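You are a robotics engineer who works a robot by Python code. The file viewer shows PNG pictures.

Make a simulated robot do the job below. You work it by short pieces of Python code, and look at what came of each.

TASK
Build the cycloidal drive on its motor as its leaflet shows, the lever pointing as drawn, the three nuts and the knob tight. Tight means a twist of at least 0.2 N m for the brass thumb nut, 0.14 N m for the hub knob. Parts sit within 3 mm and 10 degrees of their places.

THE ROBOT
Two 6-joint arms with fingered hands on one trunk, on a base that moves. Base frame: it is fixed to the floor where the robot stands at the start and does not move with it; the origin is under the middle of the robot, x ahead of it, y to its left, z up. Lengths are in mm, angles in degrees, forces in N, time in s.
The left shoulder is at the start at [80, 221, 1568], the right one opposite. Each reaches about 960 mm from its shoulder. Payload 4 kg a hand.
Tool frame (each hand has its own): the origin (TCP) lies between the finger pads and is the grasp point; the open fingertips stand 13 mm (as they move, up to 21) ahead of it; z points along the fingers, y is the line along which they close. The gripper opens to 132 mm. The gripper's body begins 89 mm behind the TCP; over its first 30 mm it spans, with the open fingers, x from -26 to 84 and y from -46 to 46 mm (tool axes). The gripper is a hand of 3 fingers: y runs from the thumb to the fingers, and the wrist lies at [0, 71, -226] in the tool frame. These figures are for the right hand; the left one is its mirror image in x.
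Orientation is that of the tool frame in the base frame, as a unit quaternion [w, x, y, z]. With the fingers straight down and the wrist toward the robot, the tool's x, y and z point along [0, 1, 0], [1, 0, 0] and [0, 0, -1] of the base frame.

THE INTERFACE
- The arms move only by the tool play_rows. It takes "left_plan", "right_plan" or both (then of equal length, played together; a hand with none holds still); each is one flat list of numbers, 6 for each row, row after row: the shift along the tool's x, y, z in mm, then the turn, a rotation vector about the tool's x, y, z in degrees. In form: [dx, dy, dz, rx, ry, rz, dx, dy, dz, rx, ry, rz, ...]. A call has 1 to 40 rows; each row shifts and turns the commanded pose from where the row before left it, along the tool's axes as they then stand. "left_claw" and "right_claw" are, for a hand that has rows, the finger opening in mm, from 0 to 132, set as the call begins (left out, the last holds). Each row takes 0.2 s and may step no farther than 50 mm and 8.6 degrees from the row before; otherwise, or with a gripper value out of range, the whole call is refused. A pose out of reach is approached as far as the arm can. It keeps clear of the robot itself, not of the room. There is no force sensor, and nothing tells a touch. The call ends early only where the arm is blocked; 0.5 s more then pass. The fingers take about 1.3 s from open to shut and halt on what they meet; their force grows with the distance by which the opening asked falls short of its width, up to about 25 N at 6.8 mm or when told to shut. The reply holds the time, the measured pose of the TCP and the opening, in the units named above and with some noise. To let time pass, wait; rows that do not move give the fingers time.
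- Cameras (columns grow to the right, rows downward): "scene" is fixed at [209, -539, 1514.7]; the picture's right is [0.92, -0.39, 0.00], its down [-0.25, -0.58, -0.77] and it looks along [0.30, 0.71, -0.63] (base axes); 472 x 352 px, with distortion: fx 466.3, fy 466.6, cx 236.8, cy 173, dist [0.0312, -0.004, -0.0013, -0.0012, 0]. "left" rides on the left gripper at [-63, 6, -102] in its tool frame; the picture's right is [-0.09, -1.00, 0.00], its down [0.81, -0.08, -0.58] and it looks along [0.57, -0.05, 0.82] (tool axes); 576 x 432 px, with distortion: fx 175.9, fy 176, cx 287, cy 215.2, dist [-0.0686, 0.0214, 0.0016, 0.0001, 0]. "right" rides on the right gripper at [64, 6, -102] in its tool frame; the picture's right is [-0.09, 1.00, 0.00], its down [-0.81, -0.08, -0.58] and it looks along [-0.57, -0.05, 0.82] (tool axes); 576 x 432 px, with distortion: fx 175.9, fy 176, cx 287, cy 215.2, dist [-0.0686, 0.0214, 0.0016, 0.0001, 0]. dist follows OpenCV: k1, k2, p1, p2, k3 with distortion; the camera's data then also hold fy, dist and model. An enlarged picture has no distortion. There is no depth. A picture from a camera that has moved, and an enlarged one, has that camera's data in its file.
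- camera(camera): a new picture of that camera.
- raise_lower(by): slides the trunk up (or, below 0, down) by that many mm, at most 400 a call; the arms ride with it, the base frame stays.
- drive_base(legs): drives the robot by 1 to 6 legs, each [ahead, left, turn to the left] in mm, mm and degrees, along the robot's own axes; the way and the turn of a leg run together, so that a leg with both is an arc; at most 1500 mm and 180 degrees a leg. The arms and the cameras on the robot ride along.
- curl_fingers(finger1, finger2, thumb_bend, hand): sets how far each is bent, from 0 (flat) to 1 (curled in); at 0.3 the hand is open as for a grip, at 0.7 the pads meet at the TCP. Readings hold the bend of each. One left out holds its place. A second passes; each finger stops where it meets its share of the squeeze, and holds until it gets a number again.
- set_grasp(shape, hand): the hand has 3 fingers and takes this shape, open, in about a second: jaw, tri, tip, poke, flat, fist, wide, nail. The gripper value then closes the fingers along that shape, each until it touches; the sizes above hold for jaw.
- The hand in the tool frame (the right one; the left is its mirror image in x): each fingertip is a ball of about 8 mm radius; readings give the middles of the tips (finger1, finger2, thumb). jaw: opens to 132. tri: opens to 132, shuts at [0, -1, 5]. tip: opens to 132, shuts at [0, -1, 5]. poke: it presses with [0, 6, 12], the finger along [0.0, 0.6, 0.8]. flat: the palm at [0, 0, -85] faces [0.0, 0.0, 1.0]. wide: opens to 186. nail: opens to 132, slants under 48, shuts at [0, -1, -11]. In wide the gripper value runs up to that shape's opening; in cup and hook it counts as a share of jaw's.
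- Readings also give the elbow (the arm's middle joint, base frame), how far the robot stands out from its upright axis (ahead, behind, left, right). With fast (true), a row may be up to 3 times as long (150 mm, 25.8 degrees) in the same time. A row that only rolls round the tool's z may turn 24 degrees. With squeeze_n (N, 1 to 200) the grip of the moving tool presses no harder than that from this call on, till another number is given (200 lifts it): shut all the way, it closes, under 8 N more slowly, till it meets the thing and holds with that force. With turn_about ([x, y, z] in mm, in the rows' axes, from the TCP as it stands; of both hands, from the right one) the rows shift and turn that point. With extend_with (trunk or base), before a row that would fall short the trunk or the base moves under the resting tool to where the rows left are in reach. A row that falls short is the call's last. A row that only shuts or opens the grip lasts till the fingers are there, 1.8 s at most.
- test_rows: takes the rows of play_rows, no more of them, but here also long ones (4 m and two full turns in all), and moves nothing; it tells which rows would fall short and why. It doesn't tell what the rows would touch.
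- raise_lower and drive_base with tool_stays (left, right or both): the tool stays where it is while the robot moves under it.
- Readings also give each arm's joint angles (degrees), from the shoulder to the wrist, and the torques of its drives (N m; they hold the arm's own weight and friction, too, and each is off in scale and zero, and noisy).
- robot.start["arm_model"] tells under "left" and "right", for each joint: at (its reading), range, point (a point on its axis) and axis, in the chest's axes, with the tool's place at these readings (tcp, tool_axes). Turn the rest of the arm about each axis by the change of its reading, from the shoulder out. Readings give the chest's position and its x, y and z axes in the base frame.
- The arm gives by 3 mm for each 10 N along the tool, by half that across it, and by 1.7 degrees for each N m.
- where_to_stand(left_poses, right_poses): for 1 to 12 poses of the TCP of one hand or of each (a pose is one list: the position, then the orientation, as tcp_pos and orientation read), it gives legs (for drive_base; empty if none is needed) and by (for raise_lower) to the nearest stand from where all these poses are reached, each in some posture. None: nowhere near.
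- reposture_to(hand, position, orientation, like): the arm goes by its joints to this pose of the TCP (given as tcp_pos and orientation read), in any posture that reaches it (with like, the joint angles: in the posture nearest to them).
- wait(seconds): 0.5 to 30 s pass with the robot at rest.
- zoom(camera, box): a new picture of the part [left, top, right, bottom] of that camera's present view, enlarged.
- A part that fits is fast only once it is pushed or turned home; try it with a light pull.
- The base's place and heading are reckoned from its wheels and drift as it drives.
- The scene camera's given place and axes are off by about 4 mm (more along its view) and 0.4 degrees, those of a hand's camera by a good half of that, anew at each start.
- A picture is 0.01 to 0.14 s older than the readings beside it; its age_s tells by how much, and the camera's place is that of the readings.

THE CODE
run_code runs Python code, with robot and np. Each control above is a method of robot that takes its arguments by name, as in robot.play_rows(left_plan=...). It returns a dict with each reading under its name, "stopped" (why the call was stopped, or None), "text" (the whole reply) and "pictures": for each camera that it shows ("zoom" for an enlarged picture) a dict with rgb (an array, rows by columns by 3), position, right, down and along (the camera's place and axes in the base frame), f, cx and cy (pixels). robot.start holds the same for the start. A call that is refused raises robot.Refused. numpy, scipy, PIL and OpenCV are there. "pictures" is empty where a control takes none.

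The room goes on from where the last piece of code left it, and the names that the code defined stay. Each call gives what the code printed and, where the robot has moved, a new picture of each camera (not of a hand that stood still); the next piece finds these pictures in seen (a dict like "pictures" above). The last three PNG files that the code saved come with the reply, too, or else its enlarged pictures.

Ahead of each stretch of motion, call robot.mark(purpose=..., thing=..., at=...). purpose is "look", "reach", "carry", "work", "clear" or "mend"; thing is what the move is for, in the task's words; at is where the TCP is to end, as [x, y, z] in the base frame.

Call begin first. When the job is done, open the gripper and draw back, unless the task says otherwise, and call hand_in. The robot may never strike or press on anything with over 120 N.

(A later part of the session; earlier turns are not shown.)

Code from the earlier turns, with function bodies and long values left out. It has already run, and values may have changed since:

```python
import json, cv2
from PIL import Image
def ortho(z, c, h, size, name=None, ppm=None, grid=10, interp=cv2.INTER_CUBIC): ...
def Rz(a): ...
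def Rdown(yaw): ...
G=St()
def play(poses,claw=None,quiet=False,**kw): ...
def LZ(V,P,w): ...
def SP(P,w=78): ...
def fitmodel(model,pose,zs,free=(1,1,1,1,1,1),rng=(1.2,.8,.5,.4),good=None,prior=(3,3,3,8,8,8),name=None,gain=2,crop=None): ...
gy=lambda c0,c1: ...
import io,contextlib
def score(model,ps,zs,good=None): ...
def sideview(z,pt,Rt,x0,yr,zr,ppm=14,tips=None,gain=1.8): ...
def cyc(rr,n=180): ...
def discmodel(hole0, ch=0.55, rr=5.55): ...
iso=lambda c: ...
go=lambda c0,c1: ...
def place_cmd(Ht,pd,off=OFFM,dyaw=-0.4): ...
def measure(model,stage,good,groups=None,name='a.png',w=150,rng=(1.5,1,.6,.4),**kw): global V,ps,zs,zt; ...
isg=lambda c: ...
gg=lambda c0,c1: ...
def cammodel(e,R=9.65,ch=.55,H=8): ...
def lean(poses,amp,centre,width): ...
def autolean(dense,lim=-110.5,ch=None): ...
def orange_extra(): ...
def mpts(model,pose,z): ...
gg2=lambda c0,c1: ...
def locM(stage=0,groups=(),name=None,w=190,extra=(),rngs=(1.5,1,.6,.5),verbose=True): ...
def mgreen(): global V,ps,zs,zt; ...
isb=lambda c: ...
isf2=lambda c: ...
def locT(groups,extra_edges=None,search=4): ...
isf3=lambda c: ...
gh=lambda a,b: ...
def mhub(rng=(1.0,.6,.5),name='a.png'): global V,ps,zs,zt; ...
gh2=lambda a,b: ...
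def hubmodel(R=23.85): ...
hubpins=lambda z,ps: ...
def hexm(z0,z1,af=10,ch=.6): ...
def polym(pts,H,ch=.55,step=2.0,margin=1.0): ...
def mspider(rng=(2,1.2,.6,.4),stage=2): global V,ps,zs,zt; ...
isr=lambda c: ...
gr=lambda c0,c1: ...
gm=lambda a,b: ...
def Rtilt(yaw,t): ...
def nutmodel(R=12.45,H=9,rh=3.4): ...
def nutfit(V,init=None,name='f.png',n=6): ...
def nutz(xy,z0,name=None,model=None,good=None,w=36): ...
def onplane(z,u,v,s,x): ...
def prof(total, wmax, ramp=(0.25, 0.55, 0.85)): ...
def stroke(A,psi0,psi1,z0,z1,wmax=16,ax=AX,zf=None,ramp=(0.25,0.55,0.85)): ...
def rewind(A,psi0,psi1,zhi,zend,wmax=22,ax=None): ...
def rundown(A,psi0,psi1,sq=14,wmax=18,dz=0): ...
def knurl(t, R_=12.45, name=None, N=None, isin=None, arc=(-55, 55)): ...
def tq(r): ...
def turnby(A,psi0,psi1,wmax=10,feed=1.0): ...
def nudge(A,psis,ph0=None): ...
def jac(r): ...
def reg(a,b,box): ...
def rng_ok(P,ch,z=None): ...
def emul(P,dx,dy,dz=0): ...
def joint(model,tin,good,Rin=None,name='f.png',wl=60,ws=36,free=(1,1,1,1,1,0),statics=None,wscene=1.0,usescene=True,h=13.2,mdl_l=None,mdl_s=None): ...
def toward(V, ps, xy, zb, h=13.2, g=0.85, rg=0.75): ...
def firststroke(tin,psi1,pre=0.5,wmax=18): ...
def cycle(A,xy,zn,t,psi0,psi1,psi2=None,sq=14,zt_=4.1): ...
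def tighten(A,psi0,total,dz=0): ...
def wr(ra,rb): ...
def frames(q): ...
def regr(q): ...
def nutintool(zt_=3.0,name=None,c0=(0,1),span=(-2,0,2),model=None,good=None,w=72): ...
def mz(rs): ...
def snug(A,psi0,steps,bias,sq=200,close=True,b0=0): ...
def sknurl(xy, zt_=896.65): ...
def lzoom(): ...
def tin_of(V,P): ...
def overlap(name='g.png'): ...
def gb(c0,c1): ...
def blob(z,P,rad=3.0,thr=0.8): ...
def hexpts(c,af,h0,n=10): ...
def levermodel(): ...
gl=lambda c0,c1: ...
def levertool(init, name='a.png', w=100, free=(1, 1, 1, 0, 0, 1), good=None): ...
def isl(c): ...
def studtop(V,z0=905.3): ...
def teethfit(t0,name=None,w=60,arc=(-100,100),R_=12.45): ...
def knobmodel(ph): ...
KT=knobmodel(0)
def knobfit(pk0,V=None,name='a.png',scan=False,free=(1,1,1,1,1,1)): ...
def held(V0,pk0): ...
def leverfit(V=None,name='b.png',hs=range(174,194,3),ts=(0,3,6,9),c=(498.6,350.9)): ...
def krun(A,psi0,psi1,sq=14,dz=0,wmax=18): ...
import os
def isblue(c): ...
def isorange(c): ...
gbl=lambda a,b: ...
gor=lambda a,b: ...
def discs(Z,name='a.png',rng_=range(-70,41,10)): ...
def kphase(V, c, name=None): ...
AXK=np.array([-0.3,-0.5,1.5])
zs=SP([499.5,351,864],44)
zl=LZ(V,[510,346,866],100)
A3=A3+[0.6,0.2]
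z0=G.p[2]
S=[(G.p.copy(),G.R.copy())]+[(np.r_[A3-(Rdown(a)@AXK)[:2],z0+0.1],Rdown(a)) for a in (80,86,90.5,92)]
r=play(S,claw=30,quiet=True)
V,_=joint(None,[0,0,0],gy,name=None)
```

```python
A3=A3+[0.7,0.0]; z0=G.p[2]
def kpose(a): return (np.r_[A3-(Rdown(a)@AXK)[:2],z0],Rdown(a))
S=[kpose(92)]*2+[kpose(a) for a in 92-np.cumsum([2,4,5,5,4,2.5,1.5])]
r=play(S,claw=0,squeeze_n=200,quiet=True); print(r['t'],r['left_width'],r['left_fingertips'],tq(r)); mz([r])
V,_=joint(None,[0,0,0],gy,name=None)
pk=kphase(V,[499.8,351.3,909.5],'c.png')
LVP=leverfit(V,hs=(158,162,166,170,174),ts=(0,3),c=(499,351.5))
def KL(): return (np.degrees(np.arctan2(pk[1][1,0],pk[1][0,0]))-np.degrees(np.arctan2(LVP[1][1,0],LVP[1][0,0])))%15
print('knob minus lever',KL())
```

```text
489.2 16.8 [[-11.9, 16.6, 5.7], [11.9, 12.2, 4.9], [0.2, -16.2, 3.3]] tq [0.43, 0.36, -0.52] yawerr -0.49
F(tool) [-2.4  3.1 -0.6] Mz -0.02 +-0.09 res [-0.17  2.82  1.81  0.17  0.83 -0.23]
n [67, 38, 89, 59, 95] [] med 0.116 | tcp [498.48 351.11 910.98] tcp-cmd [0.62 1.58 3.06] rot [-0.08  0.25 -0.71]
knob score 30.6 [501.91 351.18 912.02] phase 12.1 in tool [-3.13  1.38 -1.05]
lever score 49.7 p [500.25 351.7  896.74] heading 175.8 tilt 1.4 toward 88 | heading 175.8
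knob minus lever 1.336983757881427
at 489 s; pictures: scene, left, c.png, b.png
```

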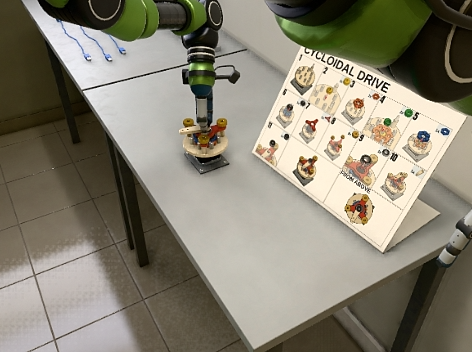

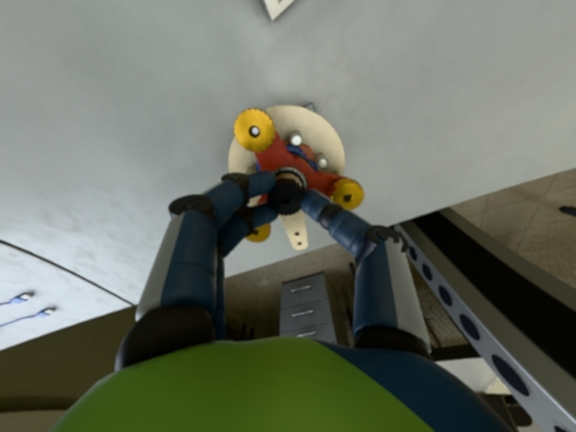

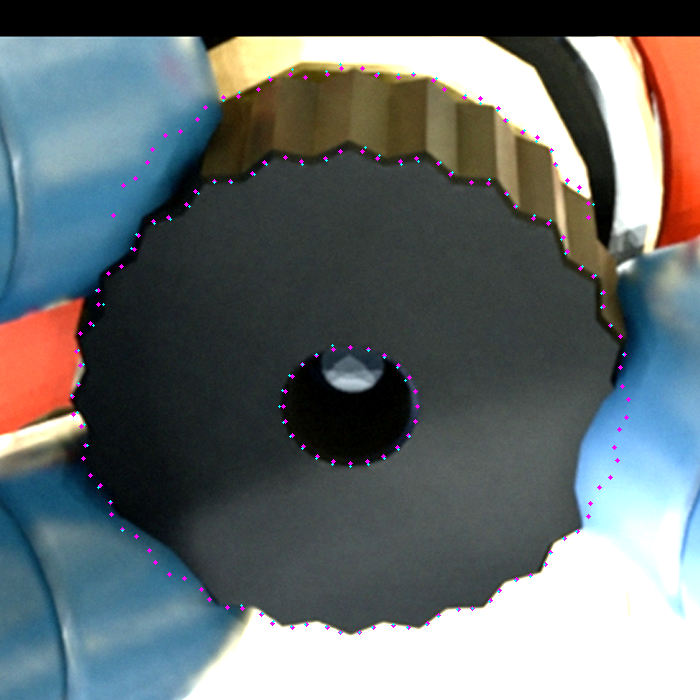

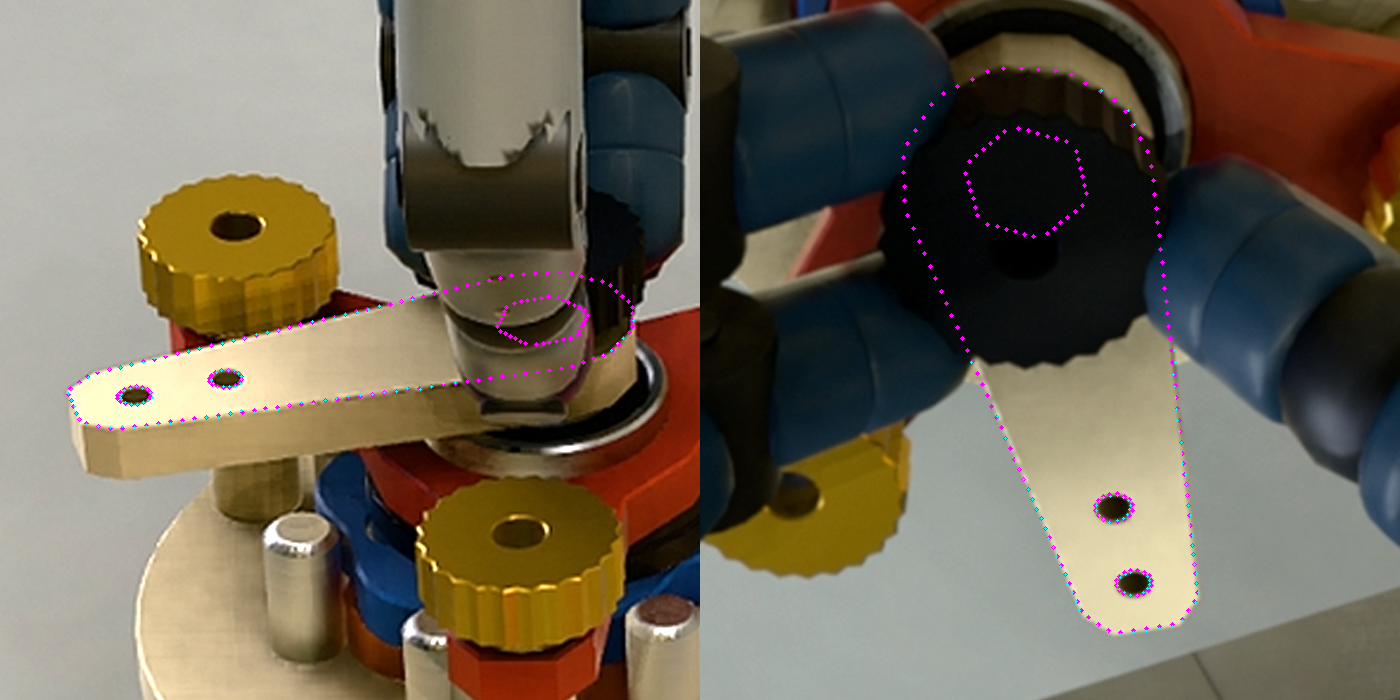

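```python
zs=SP([499.5,351,864],44); zl=LZ(V,[510,344,866],100)
DB,DO=discs([zs,zl])
z=SP([497,349,892],34); Image.fromarray(np.clip((z['rgb']/255.)**0.6*255,0,255).astype(np.uint8)).resize((1180,880),Image.LANCZOS).save('s.png')
am=robot.start['arm_model']['left']; print(am)
```

```text
blue 5.5 [497.63 352.11 869.5 ] turned -4.7 ecc 2.03 at 157 (was 103)
blue 5.2 [498.37 353.06 869.5 ] turned -10.4 ecc 2.08 at 123 (was 103)
blue 5.2 [498.18 352.44 869.5 ] turned -4.0 ecc 1.74 at 139 (was 103)
orange 6.7 [500.24 349.75 861.42] turned -5.1 ecc 1.72 at -65 (was -84)
orange 6.7 [500.22 349.75 861.42] turned -5.3 ecc 1.72 at -65 (was -84)
orange 6.6 [500.21 349.78 861.42] turned -5.3 ecc 1.69 at -65 (was -84)
{'at': [17.83, 35.89, 0.0, 58.83, -12.7, -104.3, -16.59], 'range': [[-107.0, 107.0], [-66.0, 124.0], [0.0, 0.0], [2.0, 147.0], [-164.0, 164.0], [-115.0, 115.0], [-172.0, 172.0]], 'point': [[73.6, 219.6, 104.2], [74.0, 219.7, 0.6], [137.1, 240.0, -90.3], [313.6, 296.6, -280.0], [420.5, 331.0, -308.4], [641.1, 402.0, -288.4], [625.6, 412.6, -355.8]], 'axis': [[-0.0038, -0.0007, 1.0], [0.3062, -0.952, 0.0005], [0.0, 0.0, 0.0], [0.3062, -0.952, 0.0005], [-0.9484, -0.3051, -0.086], [0.3167, -0.923, -0.2185], [0.2219, -0.1518, 0.9632]], 'slides': [False, False, False, False, False, False, False], 'tcp': [681.2, 441.9, -518.0], 'tool_axes': [[-0.0403, 0.9855, 0.1646], [0.889, -0.0399, 0.4563], [0.4562, 0.1647, -0.8745]]}
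at 489 s; pictures: a.png, b.png, s.png
```

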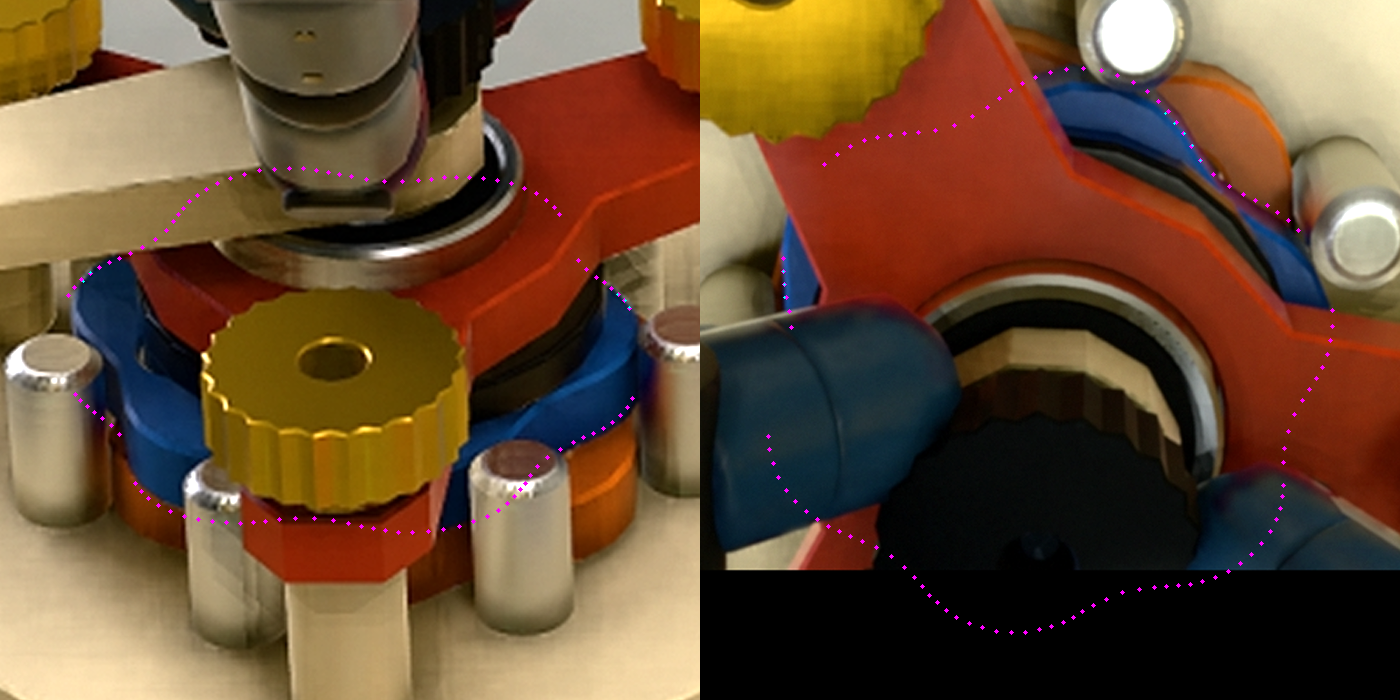

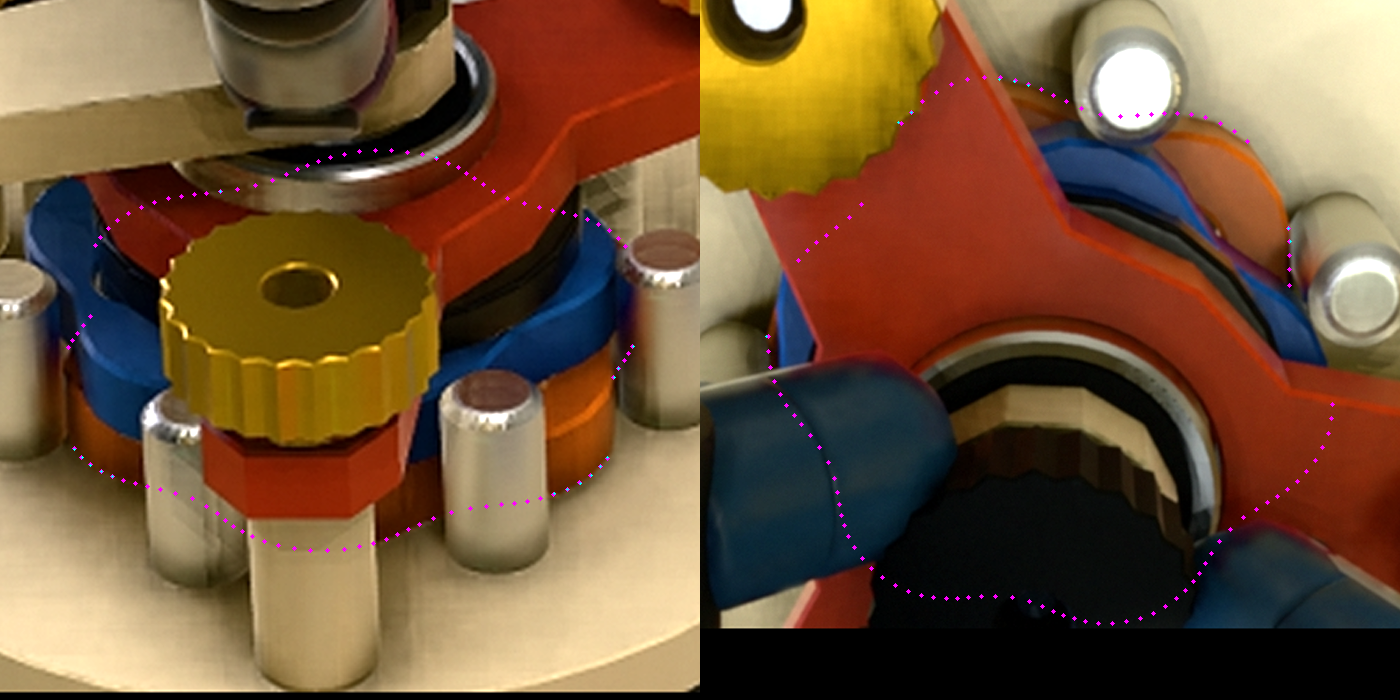

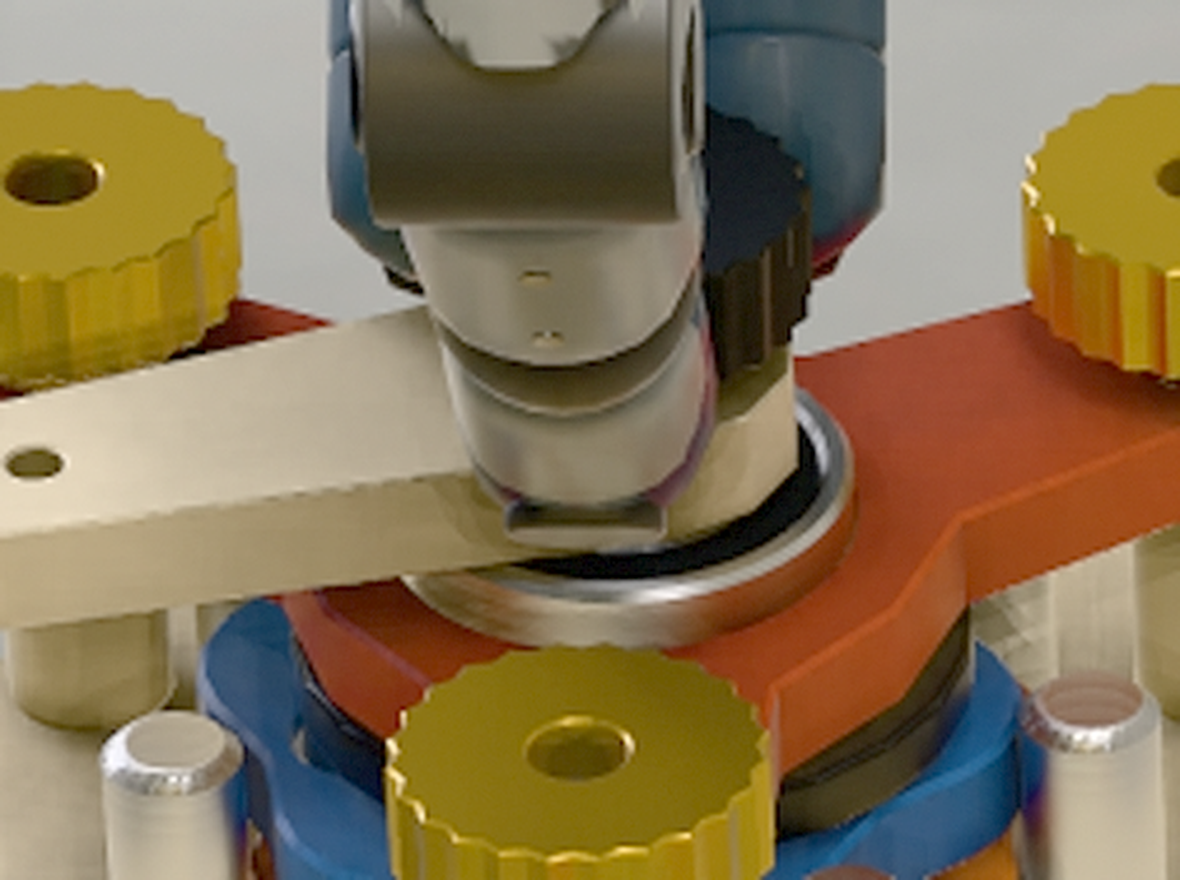

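```python
def ktop(z,c,name=None,size=27):
    O=ortho(z,c[:2],c[2],size,ppm=16); im=O['im'].astype(float).mean(2)
    n=O['n']; yy,xx=np.mgrid[:n,:n]; rr=np.hypot(xx-(n-1)/2,yy-(n-1)/2)/16; m=((rr>3.8)&(rr<11.3)).astype(float)
    def bl(a,s): return cv2.GaussianBlur(a*m,(0,0),s)/np.maximum(cv2.GaussianBlur(m,(0,0),s),1e-3)
    d=(bl(im,2.5)-bl(im,22))*m
    return np.clip(128+d*60,0,255).astype(np.uint8)
Zs=[LZ(V,pk[0],48) for i in range(6)]
zavg=dict(Zs[0]); zavg['rgb']=np.mean([z['rgb'] for z in Zs],0).astype(np.float32)
a=ktop(zavg,pk[0]); 
Image.fromarray(np.hstack([a,ktop(Zs[0],pk[0])])).resize((1500,750)).save('a.png')
Image.fromarray(np.clip(zavg['rgb']*3.2,0,255).astype(np.uint8)).resize((1152,864),Image.LANCZOS).save('b.png')
```

```text
at 489 s; pictures: a.png, b.png
```

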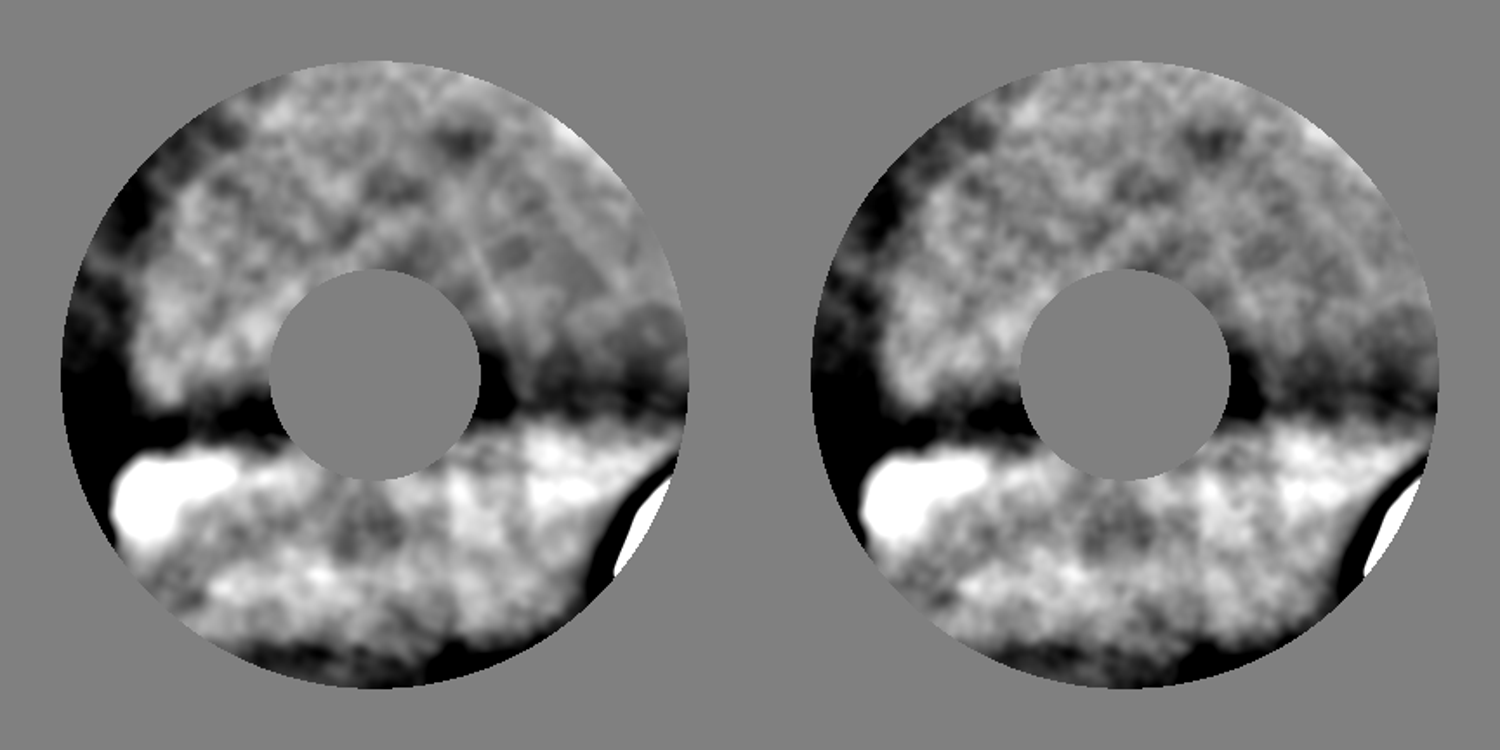

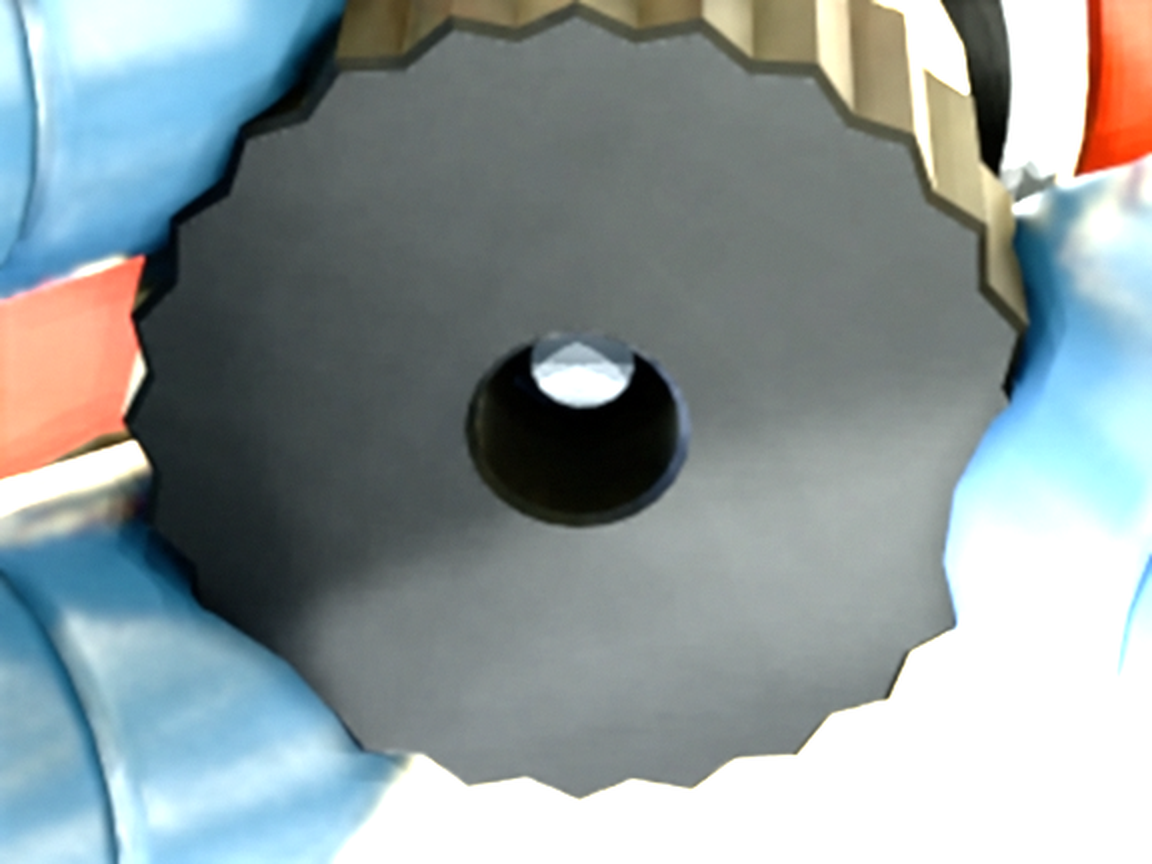

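```python
import json,glob,re
fl=sorted(glob.glob('pics/*_zoom.json'),key=lambda s:int(re.findall(r'(\d+)_',s)[0]))
print(open(fl[-1]).read()[:900])
rows_=[]
for f_ in fl[-150:]:
    j=json.load(open(f_)); rows_.append((f_,j))
print([ (os.path.basename(f_)[:4],round(j.get('f',0)),np.round(j['position'],0).tolist()) for f_,j in rows_ if 1400<j.get('f',0)<2200 and j['position'][2]<1100])
```

```text
{"position": [557.7, 330.1, 1013.2], "right": [-0.2942, -0.9557, 0.0008], "down": [-0.7815, 0.2411, 0.5754], "along": [-0.5502, 0.1687, -0.8179], "f": 2101.7, "cx": 305.2, "cy": 391.2, "age_s": 0.019}
[('1288', 1678, [634.0, 93.0, 920.0]), ('1293', 1680, [634.0, 95.0, 918.0]), ('1307', 1678, [477.0, 412.0, 1027.0]), ('1312', 1574, [475.0, 412.0, 1025.0]), ('1318', 1574, [476.0, 412.0, 1021.0]), ('1324', 1574, [474.0, 412.0, 1019.0]), ('1332', 1574, [449.0, 393.0, 1019.0]), ('1343', 1572, [470.0, 409.0, 1017.0]), ('1352', 1574, [449.0, 393.0, 1017.0]), ('1360', 1574, [470.0, 408.0, 1019.0]), ('1374', 1574, [471.0, 408.0, 1016.0]), ('1390', 1572, [469.0, 408.0, 1017.0]), ('1399', 1574, [562.0, 345.0, 1016.0]), ('1414', 1574, [562.0, 345.0, 1016.0]), ('1418', 1572, [561.0, 345.0, 1015.0]), ('1426', 1572, [557.0, 329.0, 1012.0]), ('1433', 1574, [553.0, 322.0, 1012.0]), ('1443', 1574, [558.0, 341.0, 1013.0]), ('1454', 1574, [561.0, 357.0, 1013.0]), ('1461', 1574, [558.0, 330.0, 1013.0]), ('1468', 2102, [558.0, 330.0, 1013.0]), ('1469', 2102, [558.0, 330.0, 1013.0]), ('1470', 2102, [558.0, 330.0, 1013.0]), ('1471', 2102, [558.0, 330.0, 1013.0]), ('1472', 2102, [558.0, 330.0, 1013.0]), ('1473', 2102, [558.0, 330.0, 1013.0])]
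at 489 s; pictures: none, as the robot has not moved
```

```python
def loadz(n):
    j=json.load(open('pics/%d_zoom.json'%n)); z={k:(np.array(v,float) if isinstance(v,list) else v) for k,v in j.items()}
    z['rgb']=np.array(Image.open('pics/%d_zoom.png'%n).convert('RGB')); return z
def kc(z,zt=910.0):
    H,W=z['rgb'].shape[:2]; d=z['along']+z['right']*(W/2-z['cx'])/z['f']+z['down']*(H/2+8-z['cy'])/z['f']
    c=z['position']+d*(zt-z['position'][2])/d[2]; res=[]
    for ph in (0,5,10):
      for dx in (-1.5,-.5,.5,1.5):
        for dy in (-1,0,1):
          with contextlib.redirect_stdout(io.StringIO()):
            try: p_=fitmodel(KT,(c+[dx,dy,0],Rz(ph)),[z],good=gh2,rng=(.8,.5,.3),free=(1,1,1,0,0,1),prior=(3,3,2,1,1,8))
            except Exception: continue
          res.append((score(KT,p_,[z],gh2),p_))
    return max(res,key=lambda x:x[0])[1]
def polar(z,c):
    a=np.radians(np.arange(0,360,.5)); r_=np.arange(3.9,11.3,.08)
    O=ortho(z,c[:2],c[2],27,ppm=16); rgb=O['im'].astype(float); im=np.log(rgb.mean(2)+3); n=O['n']
    yy,xx=np.mgrid[:n,:n]; rr=np.hypot(xx-(n-1)/2,yy-(n-1)/2)/16; sm=cv2.GaussianBlur(rgb,(0,0),2)
    m=((rr>3.7)&(rr<11.5)&~(sm[...,2]>sm[...,0]*1.5+3)).astype(np.uint8); m=cv2.erode(m,np.ones((5,5),np.uint8)).astype(float)
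    def bl(a_,s): return cv2.GaussianBlur(a_*m,(0,0),s)/np.maximum(cv2.GaussianBlur(m,(0,0),s),1e-3)
    d=(bl(im,2.5)-bl(im,9))*m; s=np.median(np.abs(d[m>0]))*1.5; d=np.clip(d/s,-2,2)
    U=((n-1)/2-16*r_[None]*np.sin(a)[:,None]).astype(np.float32); Vv=((n-1)/2-16*r_[None]*np.cos(a)[:,None]).astype(np.float32)
    return cv2.remap(d,U,Vv,cv2.INTER_LINEAR)*np.sqrt(r_)[None],d
def kturn(Pa,Pb):
    cc=np.fft.ifft(np.fft.fft(Pb,axis=0)*np.conj(np.fft.fft(Pa,axis=0)),axis=0).real.sum(1)/np.sqrt((Pa**2).sum()*(Pb**2).sum())
    pk_=[i for i in np.argsort(-cc) if cc[i]>=cc[i-1] and cc[i]>=cc[(i+1)%720]][:3]
    return [(((i*.5+180)%360)-180,round(cc[i],2)) for i in pk_]
PP={};tiles=[]
for n in (1343,1360,1374,1390,1414,1418,1426,1433,1443,1454,1461):
    z=loadz(n); p_=kc(z); PP[n],d=polar(z,p_[0]); tiles.append(np.clip(128+d*55,0,255).astype(np.uint8)[::1,::1])
    print(n,'phase %.1f'%(np.degrees(np.arctan2(p_[1][1,0],p_[1][0,0]))%15),p_[0].round(1))
zz=loadz(1468); c_=kc(zz)[0]; zz['rgb']=np.mean([loadz(n)['rgb'] for n in range(1468,1474)],0).astype(np.float32); PREF,d=polar(zz,c_); tiles.append(np.clip(128+d*55,0,255).astype(np.uint8))
for n in PP: print(n,'knob angle relative to now',kturn(PREF,PP[n]))
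Image.fromarray(np.vstack([np.hstack(tiles[i:i+4]) for i in (0,4,8)])).save('a.png')
```

```text
1343 phase 13.1 [498.9 351.7 912.1]
1360 phase 11.0 [498.  352.2 912.3]
1374 phase 10.7 [499.3 352.4 910. ]
1390 phase 9.5 [497.3 352.7 909.9]
1414 phase 14.9 [500.4 350.3 910.2]
1418 phase 0.9 [499.5 350.2 909.9]
1426 phase 12.7 [499.7 349.2 909.3]
1433 phase 6.1 [498.1 348.7 909.6]
1443 phase 7.6 [499.3 349.8 909.6]
1454 phase 5.7 [500.6 349.8 910.6]
1461 phase 12.3 [501.  348.4 911.7]
code279:17: RuntimeWarning: invalid value encountered in log
  O=ortho(z,c[:2],c[2],27,ppm=16); rgb=O['im'].astype(float); im=np.log(rgb.mean(2)+3); n=O['n']
code279:32: RuntimeWarning: invalid value encountered in cast
  zz=loadz(1468); c_=kc(zz)[0]; zz['rgb']=np.mean([loadz(n)['rgb'] for n in range(1468,1474)],0).astype(np.float32); PREF,d=polar(zz,c_); tiles.append(np.clip(128+d*55,0,255).astype(np.uint8))
1343 knob angle relative to now []
1360 knob angle relative to now []
1374 knob angle relative to now []
1390 knob angle relative to now []
1414 knob angle relative to now []
1418 knob angle relative to now []
1426 knob angle relative to now []
1433 knob angle relative to now []
1443 knob angle relative to now []
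1454 knob angle relative to now []
1461 knob angle relative to now []
at 489 s; pictures: a.png
```

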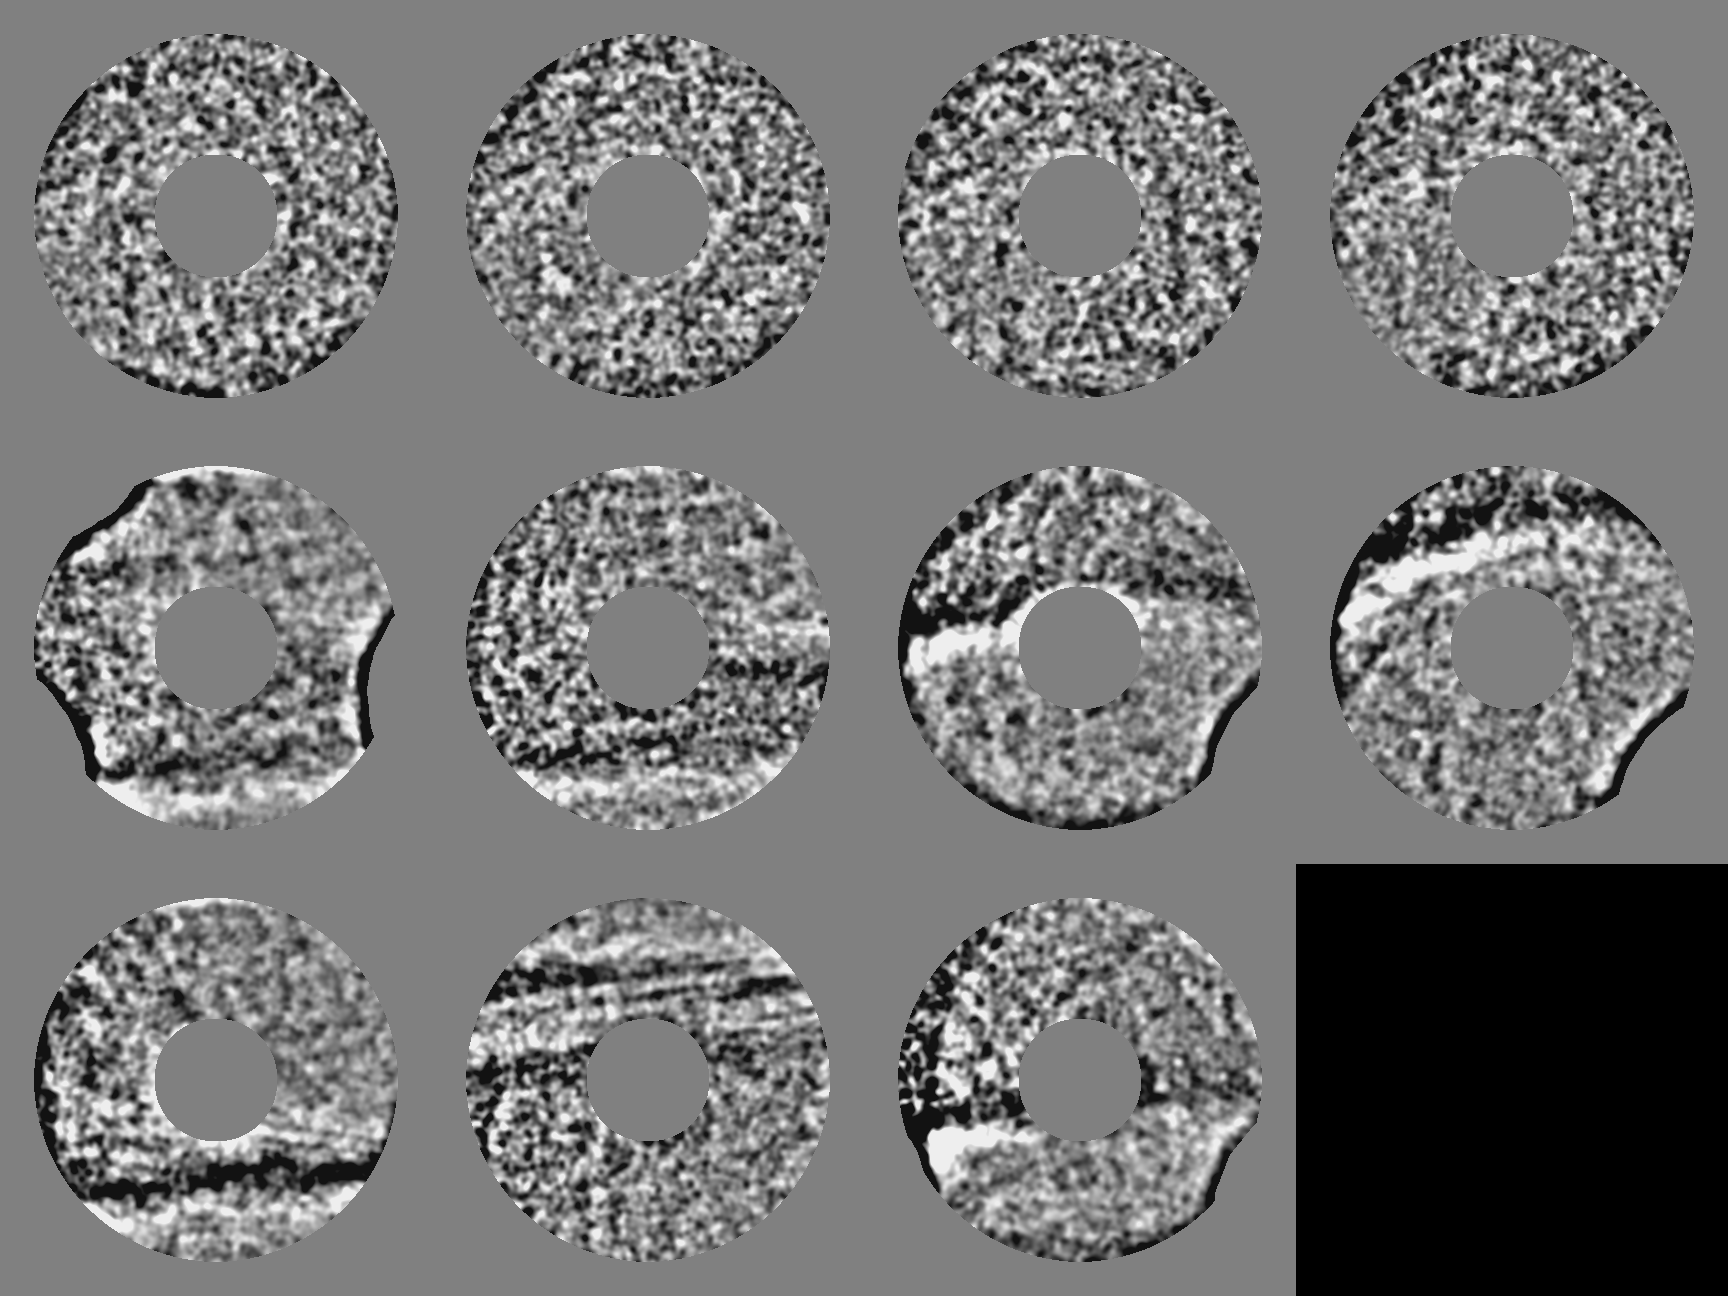

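```python
def polar(z,c,s1=3,s2=11):
    a=np.radians(np.arange(0,360,.5)); r_=np.arange(3.9,11.3,.08)
    O=ortho(z,c[:2],c[2],27,ppm=16); rgb=np.clip(O['im'].astype(float),0,255); im=rgb.mean(2); n=O['n']
    yy,xx=np.mgrid[:n,:n]; rr=np.hypot(xx-(n-1)/2,yy-(n-1)/2)/16; sm=cv2.GaussianBlur(rgb,(0,0),2)
    m=((rr>3.6)&(rr<11.6)&~(sm[...,2]-sm[...,0]>sm[...,0]*.35+6)).astype(np.uint8); m=cv2.erode(m,np.ones((9,9),np.uint8)).astype(float)
    def bl(a_,s): return cv2.GaussianBlur(a_*m,(0,0),s)/np.maximum(cv2.GaussianBlur(m,(0,0),s),1e-3)
    h=im-bl(im,s2); h=h-bl(h,s2); d=bl(h,s1)*m; s=np.sqrt(bl(d*d,18))+1e-3; s0=np.median(s[m>0]); d=np.clip(d/s,-2.5,2.5)*np.minimum(1,s0/s)*m
    U=((n-1)/2-16*r_[None]*np.sin(a)[:,None]).astype(np.float32); Vv=((n-1)/2-16*r_[None]*np.cos(a)[:,None]).astype(np.float32)
    return cv2.remap(d,U,Vv,cv2.INTER_LINEAR)*np.sqrt(r_)[None],d
def kcc(Pa,Pb): return np.fft.ifft(np.fft.fft(Pb,axis=0)*np.conj(np.fft.fft(Pa,axis=0)),axis=0).real.sum(1)/np.sqrt((Pa**2).sum()*(Pb**2).sum())
KC={};PH={}
for n in (1343,1360,1374,1390,1414,1418,1426,1433,1443,1454,1461):
    z=loadz(n); p_=kc(z); KC[n]=p_[0]; PH[n]=np.degrees(np.arctan2(p_[1][1,0],p_[1][0,0]))%15; PP[n],d=polar(z,p_[0])
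PREF,d=polar(zz,c_); Image.fromarray(np.clip(128+d*55,0,255).astype(np.uint8)).resize((800,800)).save('a.png')
for n in PP:
    cc=kcc(PREF,PP[n]); cand=(PH[n]-PH[1461])+15*np.arange(-12,12); v=np.array([cc[int(round(a*2))%720] for a in cand]); o=np.argsort(-v)[:3]
    print(n,[(round(cand[i],1),round(v[i]/v.std(),1)) for i in o],'| free',[(a,float(b)) for a,b in kturn(PREF,PP[n])[:2]])
```

```text
1343 [(np.float64(15.8), np.float64(2.6)), (np.float64(150.8), np.float64(1.8)), (np.float64(30.8), np.float64(1.3))] | free [(np.float64(17.5), 0.08), (np.float64(33.0), 0.06)]
1360 [(np.float64(28.7), np.float64(2.9)), (np.float64(-181.3), np.float64(1.9)), (np.float64(-31.3), np.float64(0.9))] | free [(np.float64(18.5), 0.06), (np.float64(28.5), 0.06)]
1374 [(np.float64(58.3), np.float64(1.8)), (np.float64(103.3), np.float64(1.7)), (np.float64(28.3), np.float64(1.6))] | free [(np.float64(100.0), 0.09), (np.float64(128.0), 0.06)]
1390 [(np.float64(-62.9), np.float64(1.6)), (np.float64(27.1), np.float64(1.2)), (np.float64(-137.9), np.float64(1.2))] | free [(np.float64(-140.0), 0.06), (np.float64(33.5), 0.06)]
1414 [(np.float64(17.6), np.float64(2.2)), (np.float64(-162.4), np.float64(2.1)), (np.float64(-117.4), np.float64(2.0))] | free [(np.float64(-119.5), 0.08), (np.float64(17.0), 0.08)]
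1418 [(np.float64(3.6), np.float64(1.8)), (np.float64(48.6), np.float64(1.8)), (np.float64(63.6), np.float64(1.6))] | free [(np.float64(-152.5), 0.09), (np.float64(-136.5), 0.07)]
1426 [(np.float64(0.3), np.float64(3.0)), (np.float64(-29.7), np.float64(1.4)), (np.float64(-119.7), np.float64(1.3))] | free [(np.float64(0.5), 0.1), (np.float64(-34.0), 0.09)]
1433 [(np.float64(-6.2), np.float64(1.5)), (np.float64(-21.2), np.float64(1.5)), (np.float64(8.8), np.float64(1.4))] | free [(np.float64(166.0), 0.1), (np.float64(62.0), 0.08)]
1443 [(np.float64(-139.7), np.float64(2.2)), (np.float64(10.3), np.float64(2.1)), (np.float64(25.3), np.float64(2.0))] | free [(np.float64(30.5), 0.07), (np.float64(60.0), 0.06)]
1454 [(np.float64(-66.6), np.float64(1.6)), (np.float64(143.4), np.float64(1.6)), (np.float64(-36.6), np.float64(1.3))] | free [(np.float64(-71.0), 0.07), (np.float64(-32.0), 0.07)]
1461 [(np.float64(0.0), np.float64(4.8)), (np.float64(-15.0), np.float64(0.6)), (np.float64(-30.0), np.float64(0.5))] | free [(np.float64(0.0), 0.6), (np.float64(-17.0), 0.1)]
at 489 s; pictures: a.png
```

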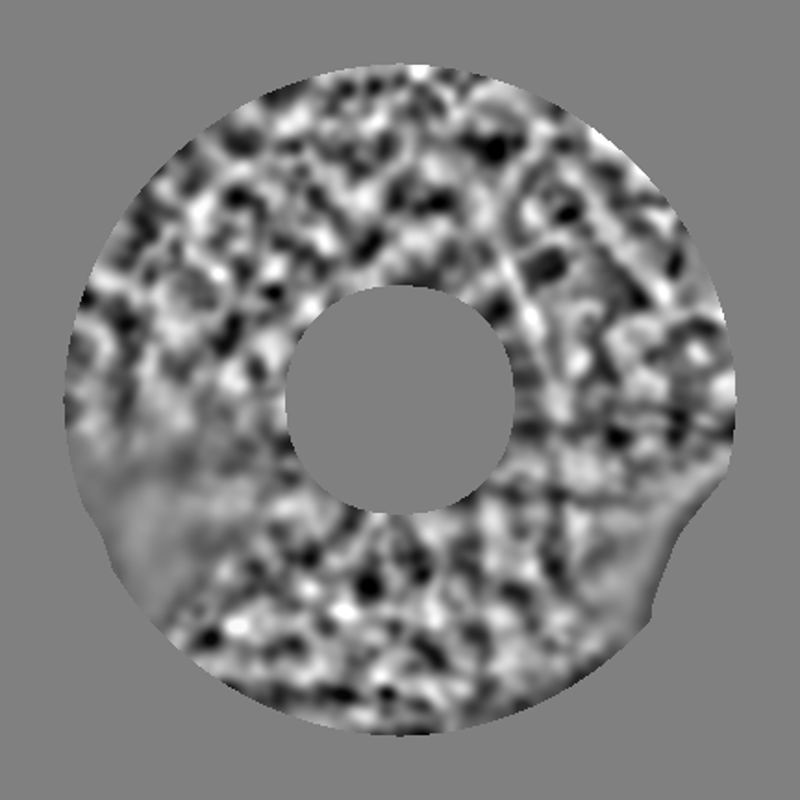

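```python
def kstep(psis,b0,b1,hs=(158,162,166,170,174,178)):
    global V,pk,LVP
    n=len(psis); S=[(np.r_[A3-(Rdown(a)@(AXK+[b0+(b1-b0)*(i+1)/n,0,0]))[:2],z0],Rdown(a)) for i,a in enumerate(psis)]
    r=play(S,quiet=True); print(r['t'],r['left_width'],r['left_fingertips'],tq(r)); mz([r])
    V,_=joint(None,[0,0,0],gy,name=None)
    pk=kphase(V,[500.0,351.3,909.6],'c.png')
    LVP=leverfit(V,hs=hs,ts=(0,3),c=(499.3,351.5)); print('knob minus lever %.1f'%KL()); return r
r=kstep([67,65.5,64.5],0,1.6)
```

```text
490.2 17.4 [[-11.9, 16.6, 5.7], [11.9, 12.2, 4.9], [0.2, -16.2, 3.3]] tq [1.0, 0.74, -0.81] yawerr -0.15
F(tool) [-5.2  3.6 -0.1] Mz -0.05 +-0.09 res [-1.17  3.77  2.15  0.75  1.23 -0.52]
n [61, 40, 86, 76, 112] [] med 0.113 | tcp [498.76 351.13 910.76] tcp-cmd [-0.58  2.29  2.85] rot [-0.18  0.28 -0.49]
knob score 31.2 [501.84 351.05 911.65] phase 10.6 in tool [-2.8   1.27 -0.9 ]
lever score 49.6 p [500.51 351.57 896.81] heading 175.7 tilt 1.2 toward 87 | heading 175.7
knob minus lever 14.8
at 490 s; pictures: scene, left, c.png, b.png
```

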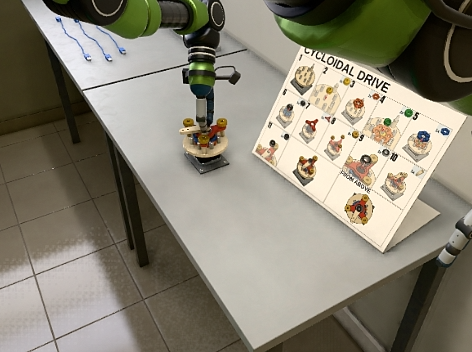

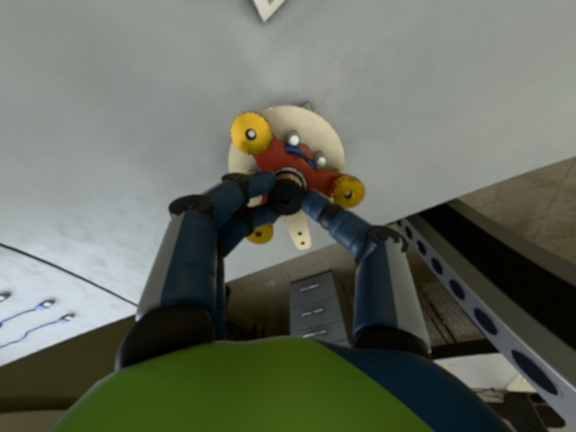

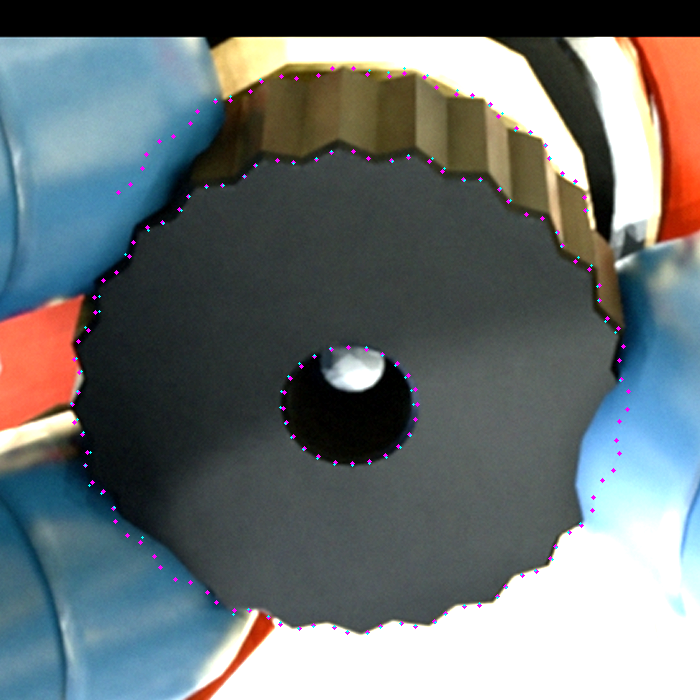

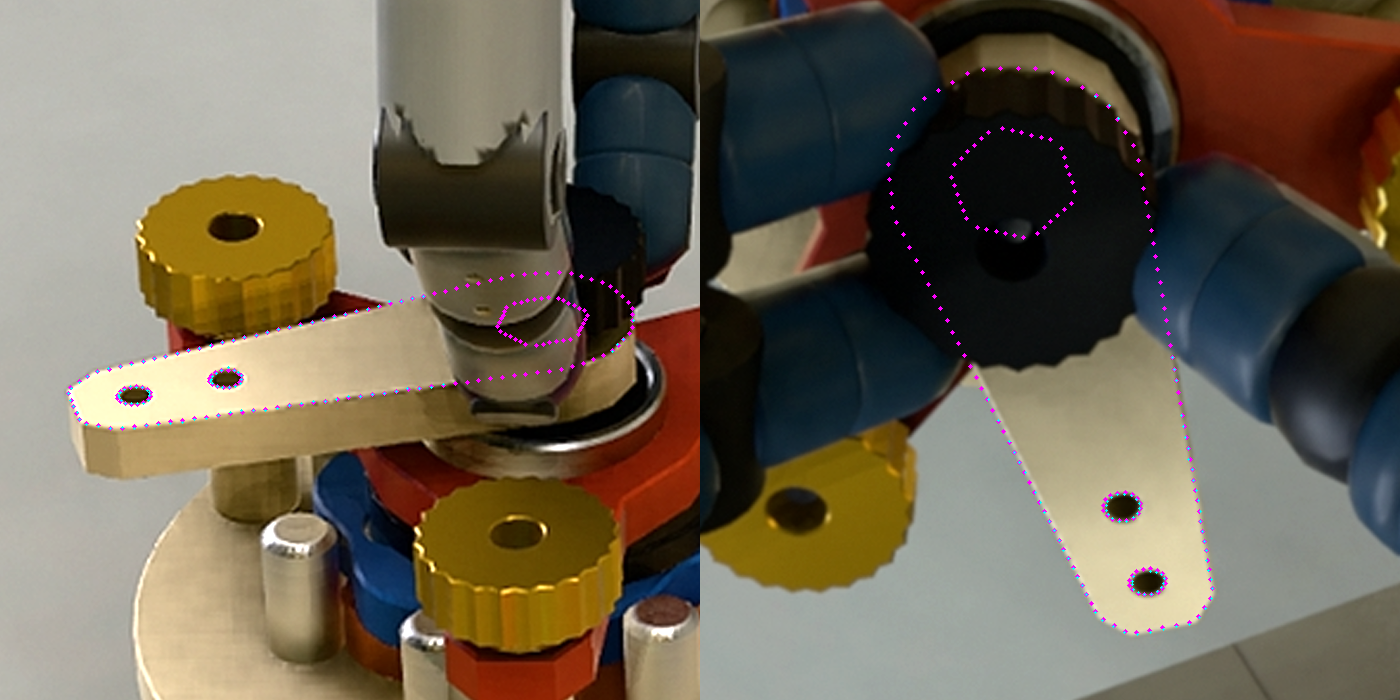

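```python
A3=A3+[0.3,0.1]; z0=z0+0.8
S=[(G.p.copy(),G.R.copy())]*2+[(np.r_[A3-(Rdown(a)@AXK)[:2],z0],Rdown(a)) for a in (68,75,81,84)]
r=play(S,claw=31,quiet=True); print(r['t'],r['left_width'],tq(r)); mz([r])
V,_=joint(None,[0,0,0],gy,name=None)
def kphase(V,c,name=None):
    zl=LZ(V,np.array(c)-[0,0,2],64); res=[]
    for ph in (0,4,8,12):
      for dx,dy in ((0,0),(.8,0),(-.8,0),(0,.8),(0,-.8),(1.6,0)):
        with contextlib.redirect_stdout(io.StringIO()):
            p_=fitmodel(KT,(np.array(c)+[dx,dy,0],Rz(ph)),[zl],good=gh2,rng=(.6,.4,.3),free=(1,1,1,0,0,1),prior=(2,2,.5,1,1,8))
        res.append((score(KT,p_,[zl],gh2),p_))
    s,p_=max(res,key=lambda x:x[0])
    with contextlib.redirect_stdout(io.StringIO()): p_=fitmodel(KT,p_,[zl],good=gh2,rng=(.3,.25),name=name,gain=3,free=(1,1,1,0,0,1),prior=(2,2,.5,1,1,8))
    o=zl['position']; q=o+(p_[0]-o)*(c[2]-o[2])/(p_[0][2]-o[2])       # on its known height
    print('knob score %.1f'%s,q.round(2),'phase %.1f'%(np.degrees(np.arctan2(p_[1][1,0],p_[1][0,0]))%15),'in tool',tin_of(V,q).round(2)); return q,p_[1]
pk=kphase(V,[499.8,351.3,909.55],'c.png')
LVP=leverfit(V,hs=(170,174,178,182),ts=(0,3),c=(499.3,351.5)); print('knob minus lever %.1f'%KL())
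```

```text
493.5 33.1 tq [0.26, -0.22, -0.33] yawerr -0.54
F(tool) [-0.3  1.  -0.7] Mz -0.02 +-0.09 res [ 0.3   1.12  0.06 -0.06  0.15 -0.04]
n [88, 34, 63, 44, 30] [] med 0.120 | tcp [500.38 351.65 912.6 ] tcp-cmd [2.37 2.07 3.88] rot [-0.26 -0.04 -0.86]
knob score 35.9 [500.44 351.04 909.55] phase 0.7 in tool [-0.13 -0.58  3.05]
lever score 51.1 p [500.   351.23 896.05] heading -179.5 tilt 1.8 toward 170 | heading 180.5
knob minus lever 0.2
at 494 s; pictures: scene, left, c.png, b.png
```

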